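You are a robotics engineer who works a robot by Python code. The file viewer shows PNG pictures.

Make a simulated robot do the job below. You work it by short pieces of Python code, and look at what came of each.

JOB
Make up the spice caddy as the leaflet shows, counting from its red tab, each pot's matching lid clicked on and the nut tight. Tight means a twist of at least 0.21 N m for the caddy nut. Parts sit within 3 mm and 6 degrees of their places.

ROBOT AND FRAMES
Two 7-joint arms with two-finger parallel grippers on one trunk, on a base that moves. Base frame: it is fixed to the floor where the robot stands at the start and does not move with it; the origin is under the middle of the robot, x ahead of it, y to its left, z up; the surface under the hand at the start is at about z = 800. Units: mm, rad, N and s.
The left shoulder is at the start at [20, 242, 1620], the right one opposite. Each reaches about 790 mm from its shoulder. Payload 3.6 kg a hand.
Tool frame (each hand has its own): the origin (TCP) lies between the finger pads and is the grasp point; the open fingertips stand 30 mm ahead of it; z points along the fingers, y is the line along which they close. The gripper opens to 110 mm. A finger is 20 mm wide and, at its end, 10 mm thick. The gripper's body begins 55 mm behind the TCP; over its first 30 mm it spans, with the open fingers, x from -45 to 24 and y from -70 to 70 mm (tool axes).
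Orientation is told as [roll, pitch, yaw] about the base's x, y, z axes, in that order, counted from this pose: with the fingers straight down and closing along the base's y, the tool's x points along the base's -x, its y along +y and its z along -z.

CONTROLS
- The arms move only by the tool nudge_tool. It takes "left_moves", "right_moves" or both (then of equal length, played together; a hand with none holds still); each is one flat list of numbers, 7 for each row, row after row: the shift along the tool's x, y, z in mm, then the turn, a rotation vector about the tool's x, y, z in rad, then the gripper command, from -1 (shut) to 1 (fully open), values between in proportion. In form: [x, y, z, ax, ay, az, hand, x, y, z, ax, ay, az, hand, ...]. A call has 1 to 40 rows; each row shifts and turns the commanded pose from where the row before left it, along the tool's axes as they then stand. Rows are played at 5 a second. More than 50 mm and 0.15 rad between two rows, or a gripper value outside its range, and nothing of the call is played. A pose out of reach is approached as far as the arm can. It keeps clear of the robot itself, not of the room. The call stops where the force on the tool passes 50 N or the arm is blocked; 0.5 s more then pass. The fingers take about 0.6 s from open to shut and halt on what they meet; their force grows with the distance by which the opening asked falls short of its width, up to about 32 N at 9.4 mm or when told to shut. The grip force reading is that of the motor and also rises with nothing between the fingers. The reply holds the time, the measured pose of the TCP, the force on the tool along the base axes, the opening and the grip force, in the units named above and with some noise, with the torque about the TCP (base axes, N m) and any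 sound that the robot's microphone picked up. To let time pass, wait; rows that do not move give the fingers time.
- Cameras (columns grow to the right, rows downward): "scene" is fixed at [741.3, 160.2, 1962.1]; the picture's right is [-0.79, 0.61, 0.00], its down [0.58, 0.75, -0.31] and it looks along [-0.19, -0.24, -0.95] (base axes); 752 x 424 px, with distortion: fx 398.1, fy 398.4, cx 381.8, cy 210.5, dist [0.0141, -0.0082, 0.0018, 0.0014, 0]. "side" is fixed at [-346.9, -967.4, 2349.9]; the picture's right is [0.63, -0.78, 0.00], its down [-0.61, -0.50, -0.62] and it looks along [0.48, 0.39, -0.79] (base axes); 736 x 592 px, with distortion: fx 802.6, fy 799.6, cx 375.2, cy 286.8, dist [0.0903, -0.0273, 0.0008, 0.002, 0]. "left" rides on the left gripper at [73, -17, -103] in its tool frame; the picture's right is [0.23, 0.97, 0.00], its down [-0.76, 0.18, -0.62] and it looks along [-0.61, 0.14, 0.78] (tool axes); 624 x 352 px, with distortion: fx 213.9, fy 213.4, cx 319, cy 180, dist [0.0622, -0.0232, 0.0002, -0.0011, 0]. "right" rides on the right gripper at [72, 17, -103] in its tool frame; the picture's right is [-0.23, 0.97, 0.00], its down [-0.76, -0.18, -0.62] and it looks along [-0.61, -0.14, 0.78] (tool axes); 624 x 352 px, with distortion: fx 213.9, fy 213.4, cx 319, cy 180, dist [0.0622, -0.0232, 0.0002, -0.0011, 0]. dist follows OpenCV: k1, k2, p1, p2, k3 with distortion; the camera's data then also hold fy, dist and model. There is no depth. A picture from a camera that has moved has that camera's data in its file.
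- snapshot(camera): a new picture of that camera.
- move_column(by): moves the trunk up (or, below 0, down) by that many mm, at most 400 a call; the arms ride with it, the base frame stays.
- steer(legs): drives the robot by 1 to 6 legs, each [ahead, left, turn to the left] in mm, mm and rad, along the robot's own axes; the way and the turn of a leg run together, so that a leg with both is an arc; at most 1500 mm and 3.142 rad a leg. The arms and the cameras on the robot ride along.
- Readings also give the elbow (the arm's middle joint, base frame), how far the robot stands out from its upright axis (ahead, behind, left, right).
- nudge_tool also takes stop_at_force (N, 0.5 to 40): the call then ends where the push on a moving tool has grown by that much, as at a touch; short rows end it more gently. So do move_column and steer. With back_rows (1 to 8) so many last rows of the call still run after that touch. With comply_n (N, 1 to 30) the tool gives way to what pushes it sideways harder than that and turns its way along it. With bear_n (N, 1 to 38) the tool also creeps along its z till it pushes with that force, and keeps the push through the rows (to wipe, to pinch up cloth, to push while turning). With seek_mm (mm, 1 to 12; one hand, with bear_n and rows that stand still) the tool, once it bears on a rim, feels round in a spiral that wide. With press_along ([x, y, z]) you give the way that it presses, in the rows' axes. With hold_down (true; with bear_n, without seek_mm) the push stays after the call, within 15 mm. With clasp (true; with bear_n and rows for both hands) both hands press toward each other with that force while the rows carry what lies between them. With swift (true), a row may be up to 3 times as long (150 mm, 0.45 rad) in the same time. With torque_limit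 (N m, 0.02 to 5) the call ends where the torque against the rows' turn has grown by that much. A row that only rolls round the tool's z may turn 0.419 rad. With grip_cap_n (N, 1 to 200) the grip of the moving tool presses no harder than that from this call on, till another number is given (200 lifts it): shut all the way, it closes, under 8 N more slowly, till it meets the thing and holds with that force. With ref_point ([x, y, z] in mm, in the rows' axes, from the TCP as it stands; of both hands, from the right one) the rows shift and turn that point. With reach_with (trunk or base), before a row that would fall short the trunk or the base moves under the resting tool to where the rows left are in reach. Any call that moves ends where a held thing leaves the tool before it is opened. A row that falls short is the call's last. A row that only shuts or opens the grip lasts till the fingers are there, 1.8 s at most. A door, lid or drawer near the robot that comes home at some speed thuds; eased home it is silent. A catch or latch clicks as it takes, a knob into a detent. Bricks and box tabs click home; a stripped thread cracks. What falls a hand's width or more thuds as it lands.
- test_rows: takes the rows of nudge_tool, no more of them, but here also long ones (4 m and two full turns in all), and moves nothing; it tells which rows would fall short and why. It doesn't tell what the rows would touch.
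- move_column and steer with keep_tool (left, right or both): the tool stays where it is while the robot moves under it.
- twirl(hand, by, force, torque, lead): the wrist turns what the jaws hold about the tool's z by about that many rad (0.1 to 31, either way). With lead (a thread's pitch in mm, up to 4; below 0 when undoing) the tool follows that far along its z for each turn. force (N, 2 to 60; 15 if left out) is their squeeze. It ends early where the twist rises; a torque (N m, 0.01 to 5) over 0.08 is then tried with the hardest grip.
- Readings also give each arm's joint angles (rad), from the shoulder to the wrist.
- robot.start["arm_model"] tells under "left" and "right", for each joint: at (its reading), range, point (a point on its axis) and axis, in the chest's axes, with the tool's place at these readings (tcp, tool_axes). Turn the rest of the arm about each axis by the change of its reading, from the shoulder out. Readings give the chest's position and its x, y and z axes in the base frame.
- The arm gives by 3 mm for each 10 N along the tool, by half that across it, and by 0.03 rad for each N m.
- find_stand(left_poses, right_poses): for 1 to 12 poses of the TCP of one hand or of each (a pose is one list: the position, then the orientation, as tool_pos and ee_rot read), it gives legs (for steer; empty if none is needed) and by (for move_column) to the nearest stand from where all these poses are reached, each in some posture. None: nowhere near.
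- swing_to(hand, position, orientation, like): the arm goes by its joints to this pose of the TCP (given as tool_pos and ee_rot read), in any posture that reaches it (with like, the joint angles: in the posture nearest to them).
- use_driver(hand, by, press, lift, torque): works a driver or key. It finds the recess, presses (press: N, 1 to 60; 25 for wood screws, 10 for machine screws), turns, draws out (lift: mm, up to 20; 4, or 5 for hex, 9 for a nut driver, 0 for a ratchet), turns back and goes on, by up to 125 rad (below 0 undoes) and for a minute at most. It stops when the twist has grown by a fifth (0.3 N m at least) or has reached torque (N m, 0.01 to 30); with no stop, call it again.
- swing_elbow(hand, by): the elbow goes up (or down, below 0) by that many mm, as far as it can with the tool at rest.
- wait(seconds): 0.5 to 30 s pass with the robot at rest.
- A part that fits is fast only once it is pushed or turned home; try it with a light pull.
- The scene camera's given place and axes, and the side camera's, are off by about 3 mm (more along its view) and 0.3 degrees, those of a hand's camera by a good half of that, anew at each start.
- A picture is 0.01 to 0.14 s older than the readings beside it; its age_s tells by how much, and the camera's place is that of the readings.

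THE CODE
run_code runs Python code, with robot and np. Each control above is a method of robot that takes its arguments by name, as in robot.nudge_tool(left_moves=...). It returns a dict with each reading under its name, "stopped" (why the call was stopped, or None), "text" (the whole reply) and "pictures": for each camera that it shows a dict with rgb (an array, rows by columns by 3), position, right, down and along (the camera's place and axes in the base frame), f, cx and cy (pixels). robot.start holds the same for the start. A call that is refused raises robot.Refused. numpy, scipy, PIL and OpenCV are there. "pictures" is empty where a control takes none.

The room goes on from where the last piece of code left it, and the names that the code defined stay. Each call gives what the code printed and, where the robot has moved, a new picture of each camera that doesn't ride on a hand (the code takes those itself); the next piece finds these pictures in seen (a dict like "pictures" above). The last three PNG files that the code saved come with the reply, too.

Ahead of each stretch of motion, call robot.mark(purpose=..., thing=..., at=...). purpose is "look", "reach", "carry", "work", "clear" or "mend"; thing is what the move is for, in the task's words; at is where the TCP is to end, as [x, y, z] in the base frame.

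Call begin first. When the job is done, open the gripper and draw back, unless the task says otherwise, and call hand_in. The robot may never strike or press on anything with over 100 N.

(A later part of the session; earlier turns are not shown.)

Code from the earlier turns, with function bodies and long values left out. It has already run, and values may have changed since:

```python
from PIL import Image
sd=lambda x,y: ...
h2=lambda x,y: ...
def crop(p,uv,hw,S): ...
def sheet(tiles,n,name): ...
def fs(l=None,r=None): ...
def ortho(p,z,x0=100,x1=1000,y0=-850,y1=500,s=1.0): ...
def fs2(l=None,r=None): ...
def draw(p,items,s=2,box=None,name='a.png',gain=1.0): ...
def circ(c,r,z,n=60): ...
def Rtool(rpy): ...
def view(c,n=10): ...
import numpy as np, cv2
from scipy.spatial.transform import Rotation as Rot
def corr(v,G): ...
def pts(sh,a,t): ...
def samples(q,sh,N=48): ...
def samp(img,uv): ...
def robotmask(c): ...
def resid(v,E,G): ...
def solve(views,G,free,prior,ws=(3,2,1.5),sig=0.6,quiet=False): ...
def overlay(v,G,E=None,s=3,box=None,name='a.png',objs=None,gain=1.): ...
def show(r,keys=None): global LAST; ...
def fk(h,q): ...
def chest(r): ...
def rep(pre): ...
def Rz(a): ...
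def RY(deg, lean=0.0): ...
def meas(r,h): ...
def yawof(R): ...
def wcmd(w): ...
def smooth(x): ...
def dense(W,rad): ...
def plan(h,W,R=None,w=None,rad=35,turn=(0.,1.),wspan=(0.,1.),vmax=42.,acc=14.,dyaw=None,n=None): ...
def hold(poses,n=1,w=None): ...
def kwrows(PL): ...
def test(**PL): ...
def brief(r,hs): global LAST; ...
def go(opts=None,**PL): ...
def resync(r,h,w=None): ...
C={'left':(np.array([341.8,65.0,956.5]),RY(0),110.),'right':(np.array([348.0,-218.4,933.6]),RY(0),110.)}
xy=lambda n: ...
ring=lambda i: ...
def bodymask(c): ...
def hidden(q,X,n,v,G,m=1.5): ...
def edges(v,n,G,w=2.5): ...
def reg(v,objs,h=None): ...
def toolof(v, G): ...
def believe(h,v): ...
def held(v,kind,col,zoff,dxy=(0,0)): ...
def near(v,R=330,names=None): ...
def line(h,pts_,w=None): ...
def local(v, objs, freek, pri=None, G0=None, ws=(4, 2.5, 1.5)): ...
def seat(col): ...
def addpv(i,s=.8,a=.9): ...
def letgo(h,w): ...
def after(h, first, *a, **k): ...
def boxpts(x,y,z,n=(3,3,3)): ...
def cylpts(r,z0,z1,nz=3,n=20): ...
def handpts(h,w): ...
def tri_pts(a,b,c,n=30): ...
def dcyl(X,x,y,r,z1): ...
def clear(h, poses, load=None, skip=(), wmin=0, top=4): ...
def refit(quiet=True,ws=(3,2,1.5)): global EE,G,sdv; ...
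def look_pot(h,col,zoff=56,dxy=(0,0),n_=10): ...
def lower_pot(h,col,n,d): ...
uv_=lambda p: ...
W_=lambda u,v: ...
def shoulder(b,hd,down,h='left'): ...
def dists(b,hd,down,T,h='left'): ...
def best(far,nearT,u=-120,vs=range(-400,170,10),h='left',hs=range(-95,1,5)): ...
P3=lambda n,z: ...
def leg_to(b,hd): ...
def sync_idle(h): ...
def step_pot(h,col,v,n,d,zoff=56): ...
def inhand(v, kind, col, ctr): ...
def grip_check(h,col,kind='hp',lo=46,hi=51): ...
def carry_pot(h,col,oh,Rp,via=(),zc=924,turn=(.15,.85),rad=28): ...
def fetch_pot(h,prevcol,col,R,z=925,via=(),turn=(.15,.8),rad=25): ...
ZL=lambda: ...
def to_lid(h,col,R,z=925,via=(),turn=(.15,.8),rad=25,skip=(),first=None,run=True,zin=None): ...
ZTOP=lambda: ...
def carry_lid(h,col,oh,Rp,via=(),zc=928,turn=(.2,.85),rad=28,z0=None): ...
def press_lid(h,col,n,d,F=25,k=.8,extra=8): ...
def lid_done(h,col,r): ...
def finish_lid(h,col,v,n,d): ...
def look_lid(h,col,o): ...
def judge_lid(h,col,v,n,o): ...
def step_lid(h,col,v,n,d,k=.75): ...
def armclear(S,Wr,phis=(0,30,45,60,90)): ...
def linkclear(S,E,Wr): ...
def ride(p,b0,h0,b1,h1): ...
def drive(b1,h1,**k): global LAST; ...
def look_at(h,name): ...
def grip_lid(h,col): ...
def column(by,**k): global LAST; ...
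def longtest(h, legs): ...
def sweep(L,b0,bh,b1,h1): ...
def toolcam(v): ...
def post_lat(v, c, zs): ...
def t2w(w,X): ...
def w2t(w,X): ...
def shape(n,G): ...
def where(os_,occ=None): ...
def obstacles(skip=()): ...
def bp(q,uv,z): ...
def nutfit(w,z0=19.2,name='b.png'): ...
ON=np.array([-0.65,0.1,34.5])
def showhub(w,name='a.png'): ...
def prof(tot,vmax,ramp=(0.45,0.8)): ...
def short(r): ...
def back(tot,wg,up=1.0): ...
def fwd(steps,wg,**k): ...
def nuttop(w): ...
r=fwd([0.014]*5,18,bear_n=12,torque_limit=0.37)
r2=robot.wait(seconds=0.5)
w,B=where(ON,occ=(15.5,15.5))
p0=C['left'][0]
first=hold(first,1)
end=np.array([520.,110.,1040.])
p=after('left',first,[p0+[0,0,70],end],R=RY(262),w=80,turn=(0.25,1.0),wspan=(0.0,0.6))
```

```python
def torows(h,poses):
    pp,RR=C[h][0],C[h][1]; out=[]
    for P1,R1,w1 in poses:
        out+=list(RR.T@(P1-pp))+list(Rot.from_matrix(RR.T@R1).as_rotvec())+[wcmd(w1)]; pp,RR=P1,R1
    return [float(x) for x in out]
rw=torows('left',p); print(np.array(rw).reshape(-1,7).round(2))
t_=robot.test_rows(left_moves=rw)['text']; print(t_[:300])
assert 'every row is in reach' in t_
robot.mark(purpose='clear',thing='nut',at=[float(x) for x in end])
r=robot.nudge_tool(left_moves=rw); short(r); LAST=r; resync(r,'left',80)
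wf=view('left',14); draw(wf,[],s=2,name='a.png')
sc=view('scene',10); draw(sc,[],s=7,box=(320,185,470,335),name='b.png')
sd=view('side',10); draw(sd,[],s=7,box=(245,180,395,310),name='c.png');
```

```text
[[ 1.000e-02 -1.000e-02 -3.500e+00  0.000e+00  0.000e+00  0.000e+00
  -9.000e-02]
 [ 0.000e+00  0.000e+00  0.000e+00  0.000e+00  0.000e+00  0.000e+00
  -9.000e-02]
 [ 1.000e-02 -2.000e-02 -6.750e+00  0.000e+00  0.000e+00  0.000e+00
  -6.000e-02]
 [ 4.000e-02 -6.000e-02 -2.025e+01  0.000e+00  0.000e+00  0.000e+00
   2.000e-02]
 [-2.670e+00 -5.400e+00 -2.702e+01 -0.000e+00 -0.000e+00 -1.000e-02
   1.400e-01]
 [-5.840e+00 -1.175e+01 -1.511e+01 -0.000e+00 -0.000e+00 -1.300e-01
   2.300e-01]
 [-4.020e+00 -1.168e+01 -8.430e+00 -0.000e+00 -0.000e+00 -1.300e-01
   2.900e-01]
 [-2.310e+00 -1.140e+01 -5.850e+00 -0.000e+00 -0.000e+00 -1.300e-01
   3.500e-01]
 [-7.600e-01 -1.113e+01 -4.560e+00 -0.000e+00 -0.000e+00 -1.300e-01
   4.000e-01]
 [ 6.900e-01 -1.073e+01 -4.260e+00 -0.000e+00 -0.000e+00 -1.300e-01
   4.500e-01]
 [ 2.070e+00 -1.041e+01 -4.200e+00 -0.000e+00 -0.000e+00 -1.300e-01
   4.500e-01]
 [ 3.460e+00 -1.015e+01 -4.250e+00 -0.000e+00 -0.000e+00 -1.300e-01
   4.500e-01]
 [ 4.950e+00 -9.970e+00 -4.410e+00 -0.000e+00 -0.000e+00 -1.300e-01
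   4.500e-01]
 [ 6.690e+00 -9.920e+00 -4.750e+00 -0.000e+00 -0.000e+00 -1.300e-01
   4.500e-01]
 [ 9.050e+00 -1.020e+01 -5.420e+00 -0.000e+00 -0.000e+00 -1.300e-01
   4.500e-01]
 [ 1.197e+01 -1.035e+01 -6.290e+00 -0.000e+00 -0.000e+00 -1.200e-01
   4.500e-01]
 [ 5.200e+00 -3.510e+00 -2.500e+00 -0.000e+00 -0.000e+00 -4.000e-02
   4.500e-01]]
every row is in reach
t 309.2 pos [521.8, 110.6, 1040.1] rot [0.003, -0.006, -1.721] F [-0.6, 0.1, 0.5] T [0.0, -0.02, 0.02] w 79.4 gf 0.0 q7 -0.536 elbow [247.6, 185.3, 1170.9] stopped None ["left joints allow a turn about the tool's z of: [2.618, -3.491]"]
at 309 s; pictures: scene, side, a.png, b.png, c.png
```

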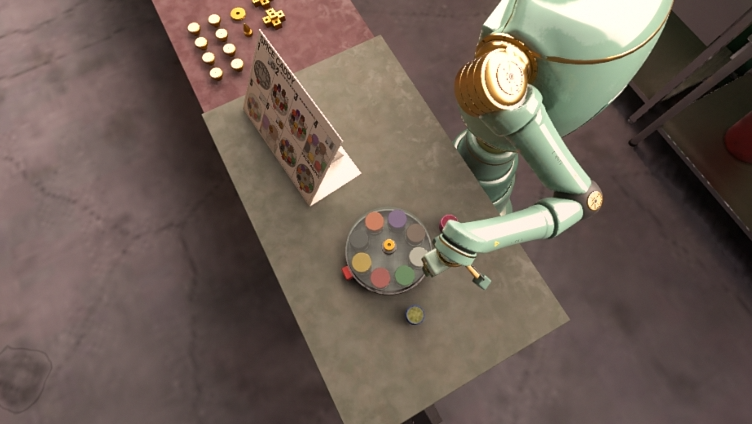

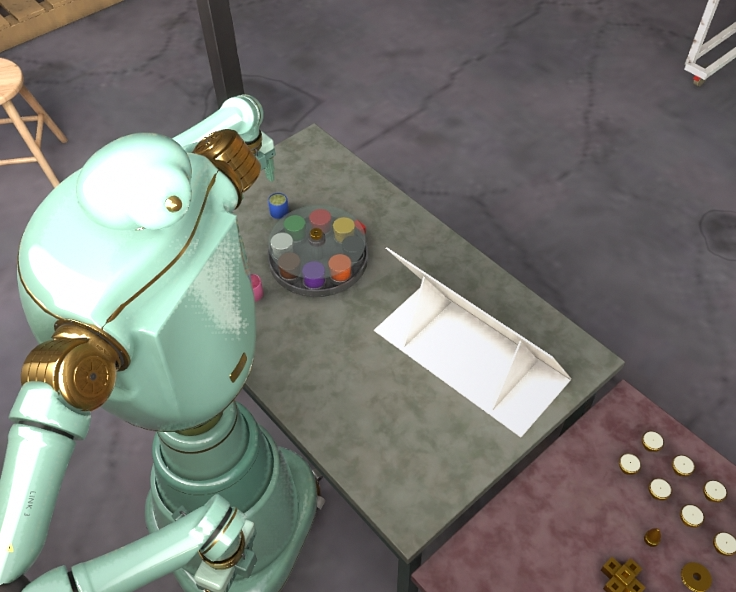

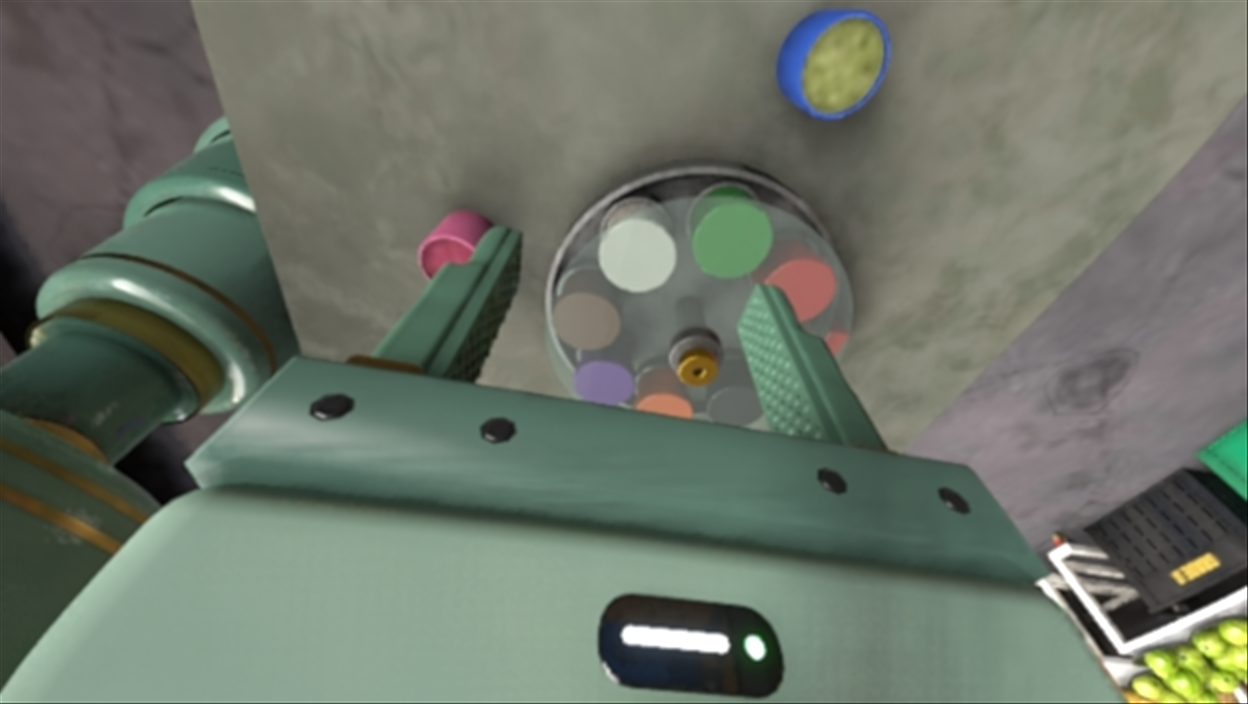

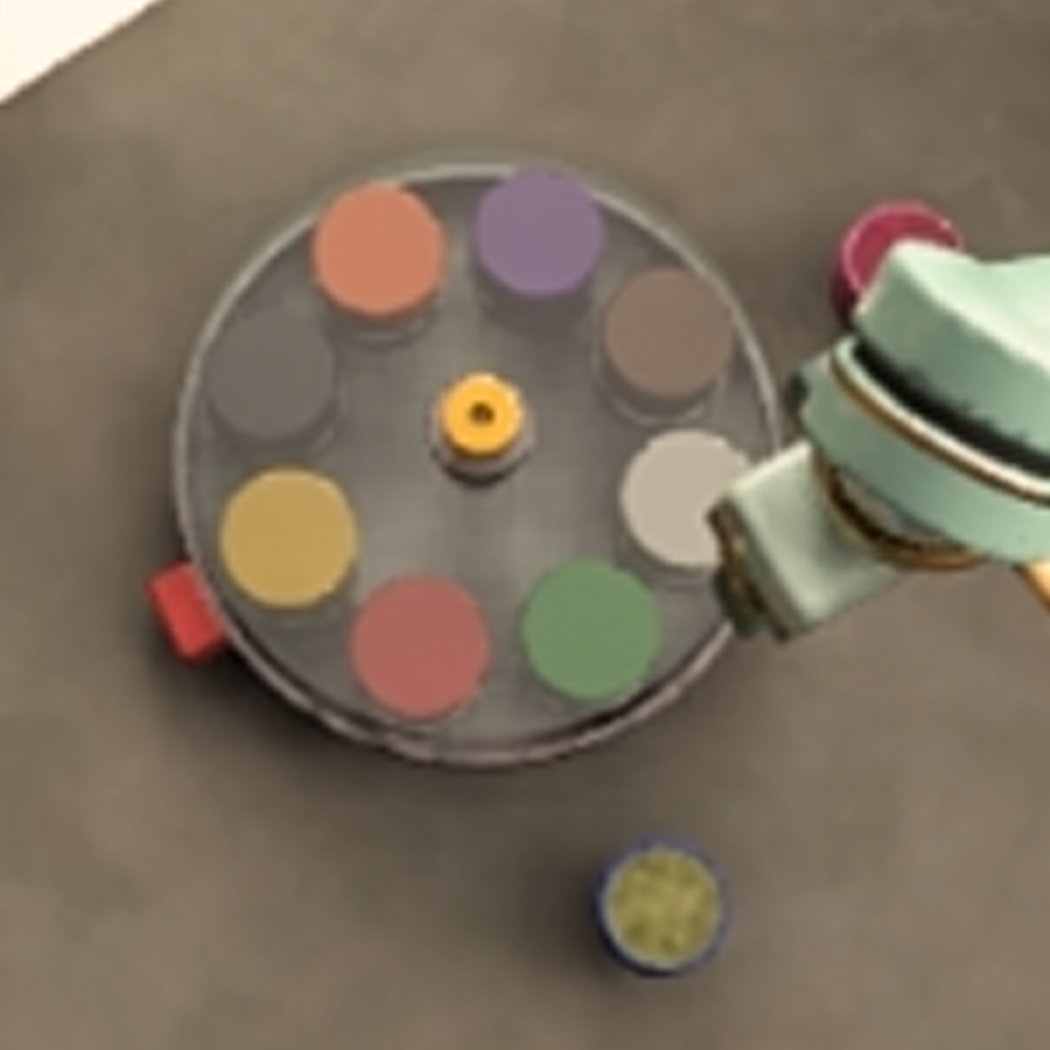

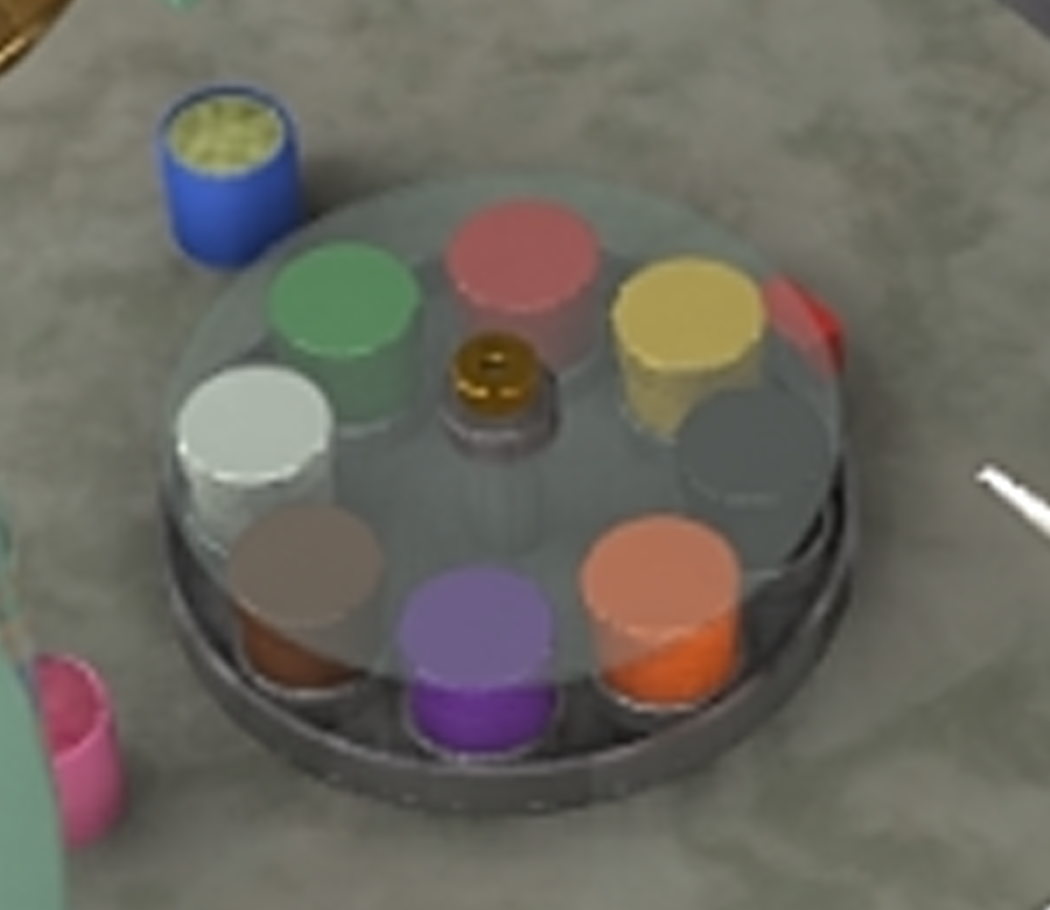

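```python
s0=robot.start['pictures']['scene']; 
a=draw(s0,[],s=2.5,box=(230,10,580,410),name=None); b=draw(sc,[],s=2.5,box=(230,10,580,410),name=None)
Image.fromarray(np.hstack([a,b])).save('a.png')
draw(sc,[],s=7,box=(238,28,348,205),name='b.png');
import glob,os
print(sorted(glob.glob('*.png')))
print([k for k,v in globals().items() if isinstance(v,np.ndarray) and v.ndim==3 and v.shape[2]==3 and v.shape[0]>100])
```

```text
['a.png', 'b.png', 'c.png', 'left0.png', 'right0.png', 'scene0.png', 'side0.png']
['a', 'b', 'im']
at 309 s; pictures: a.png, b.png
```

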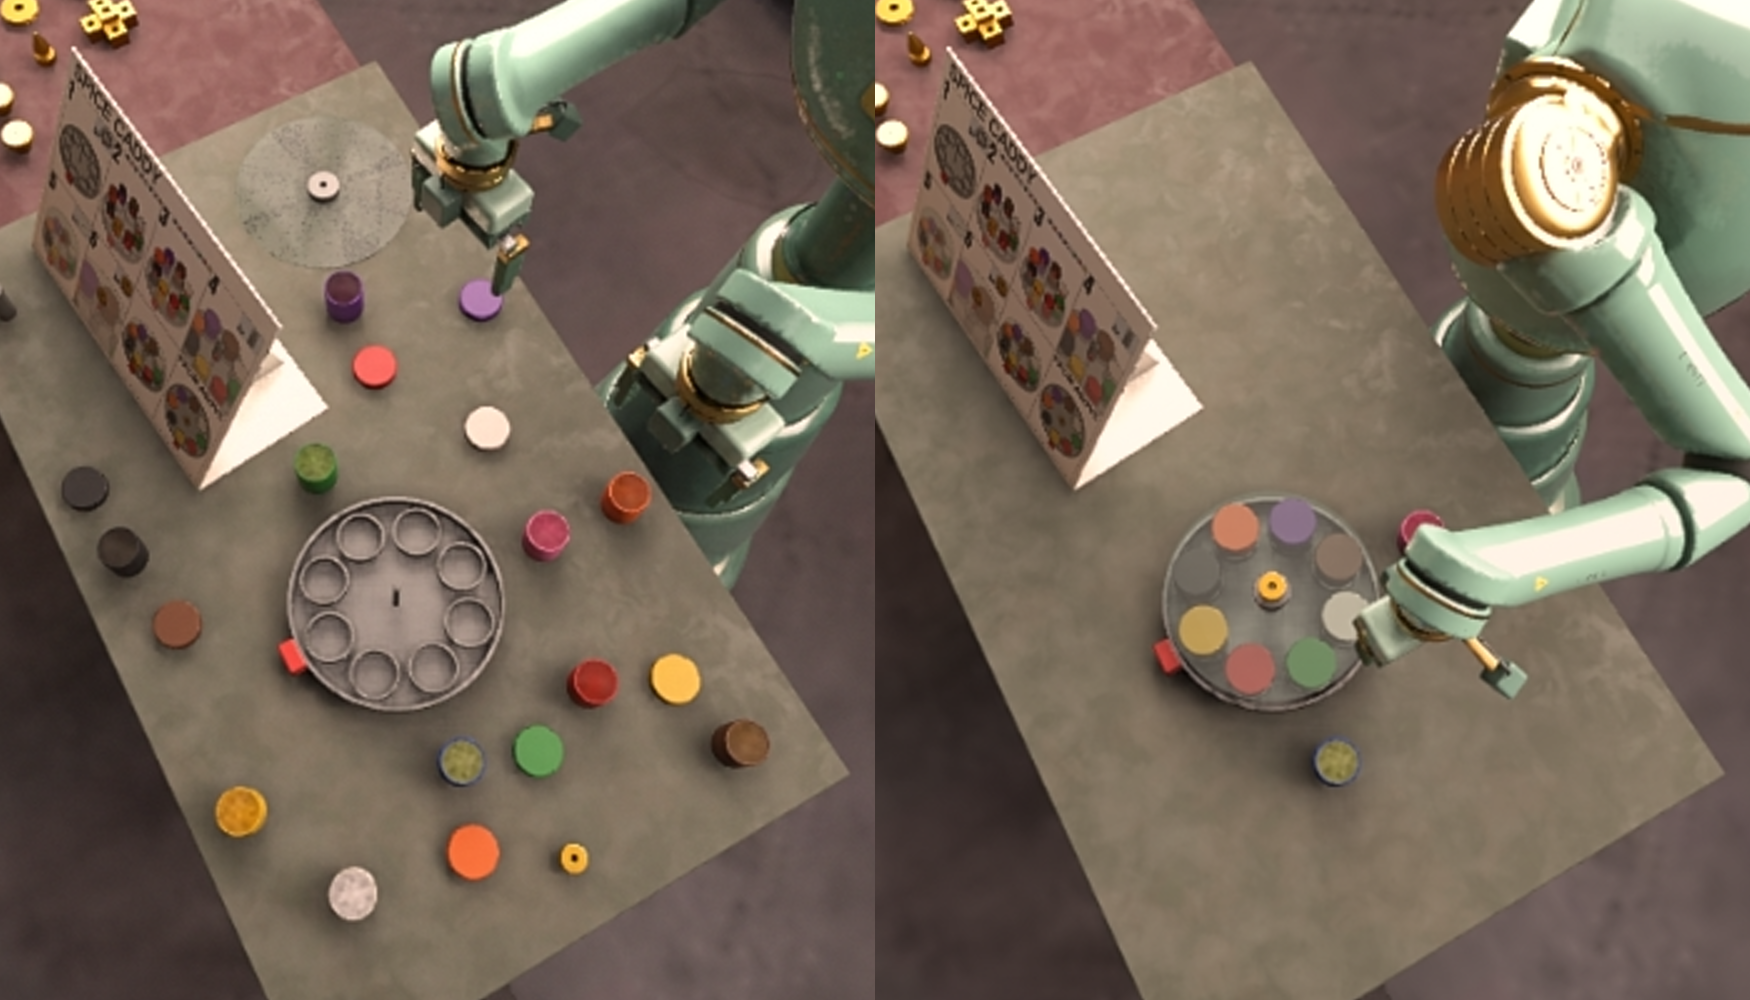

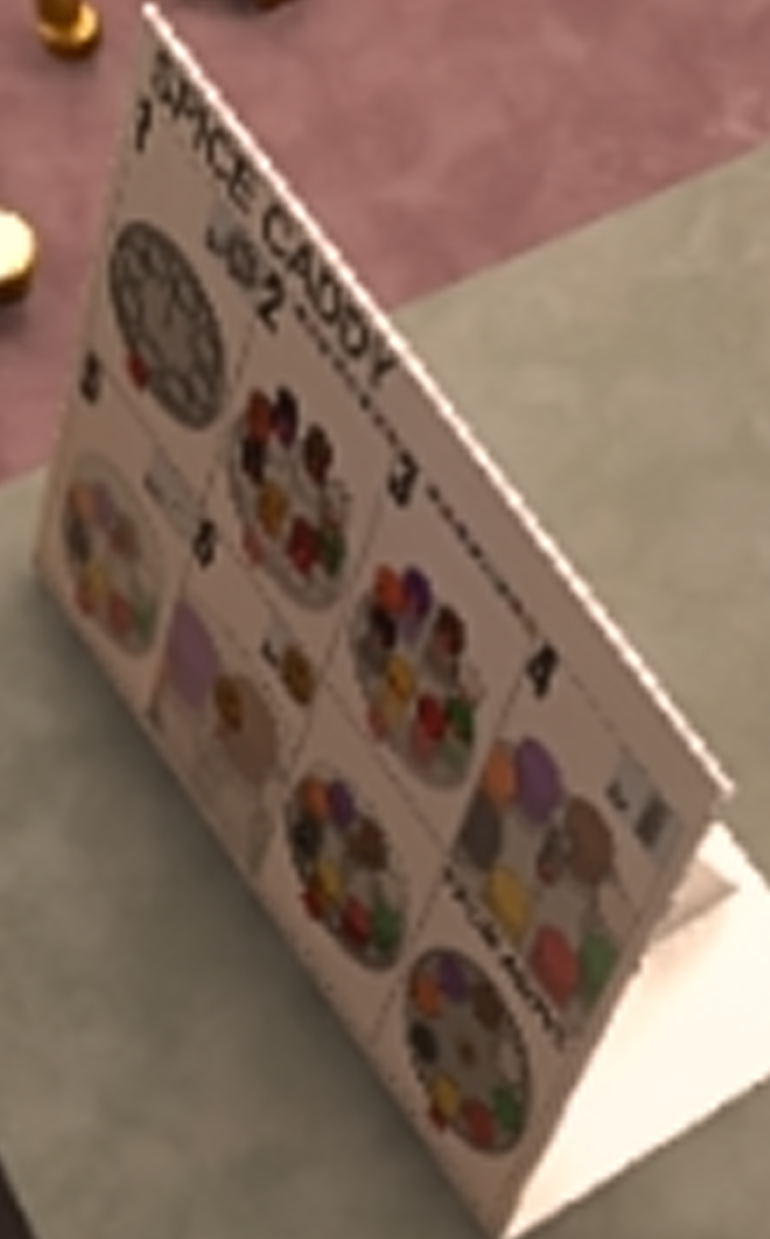

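Request:
hand_in()

```text
Handed in.
```

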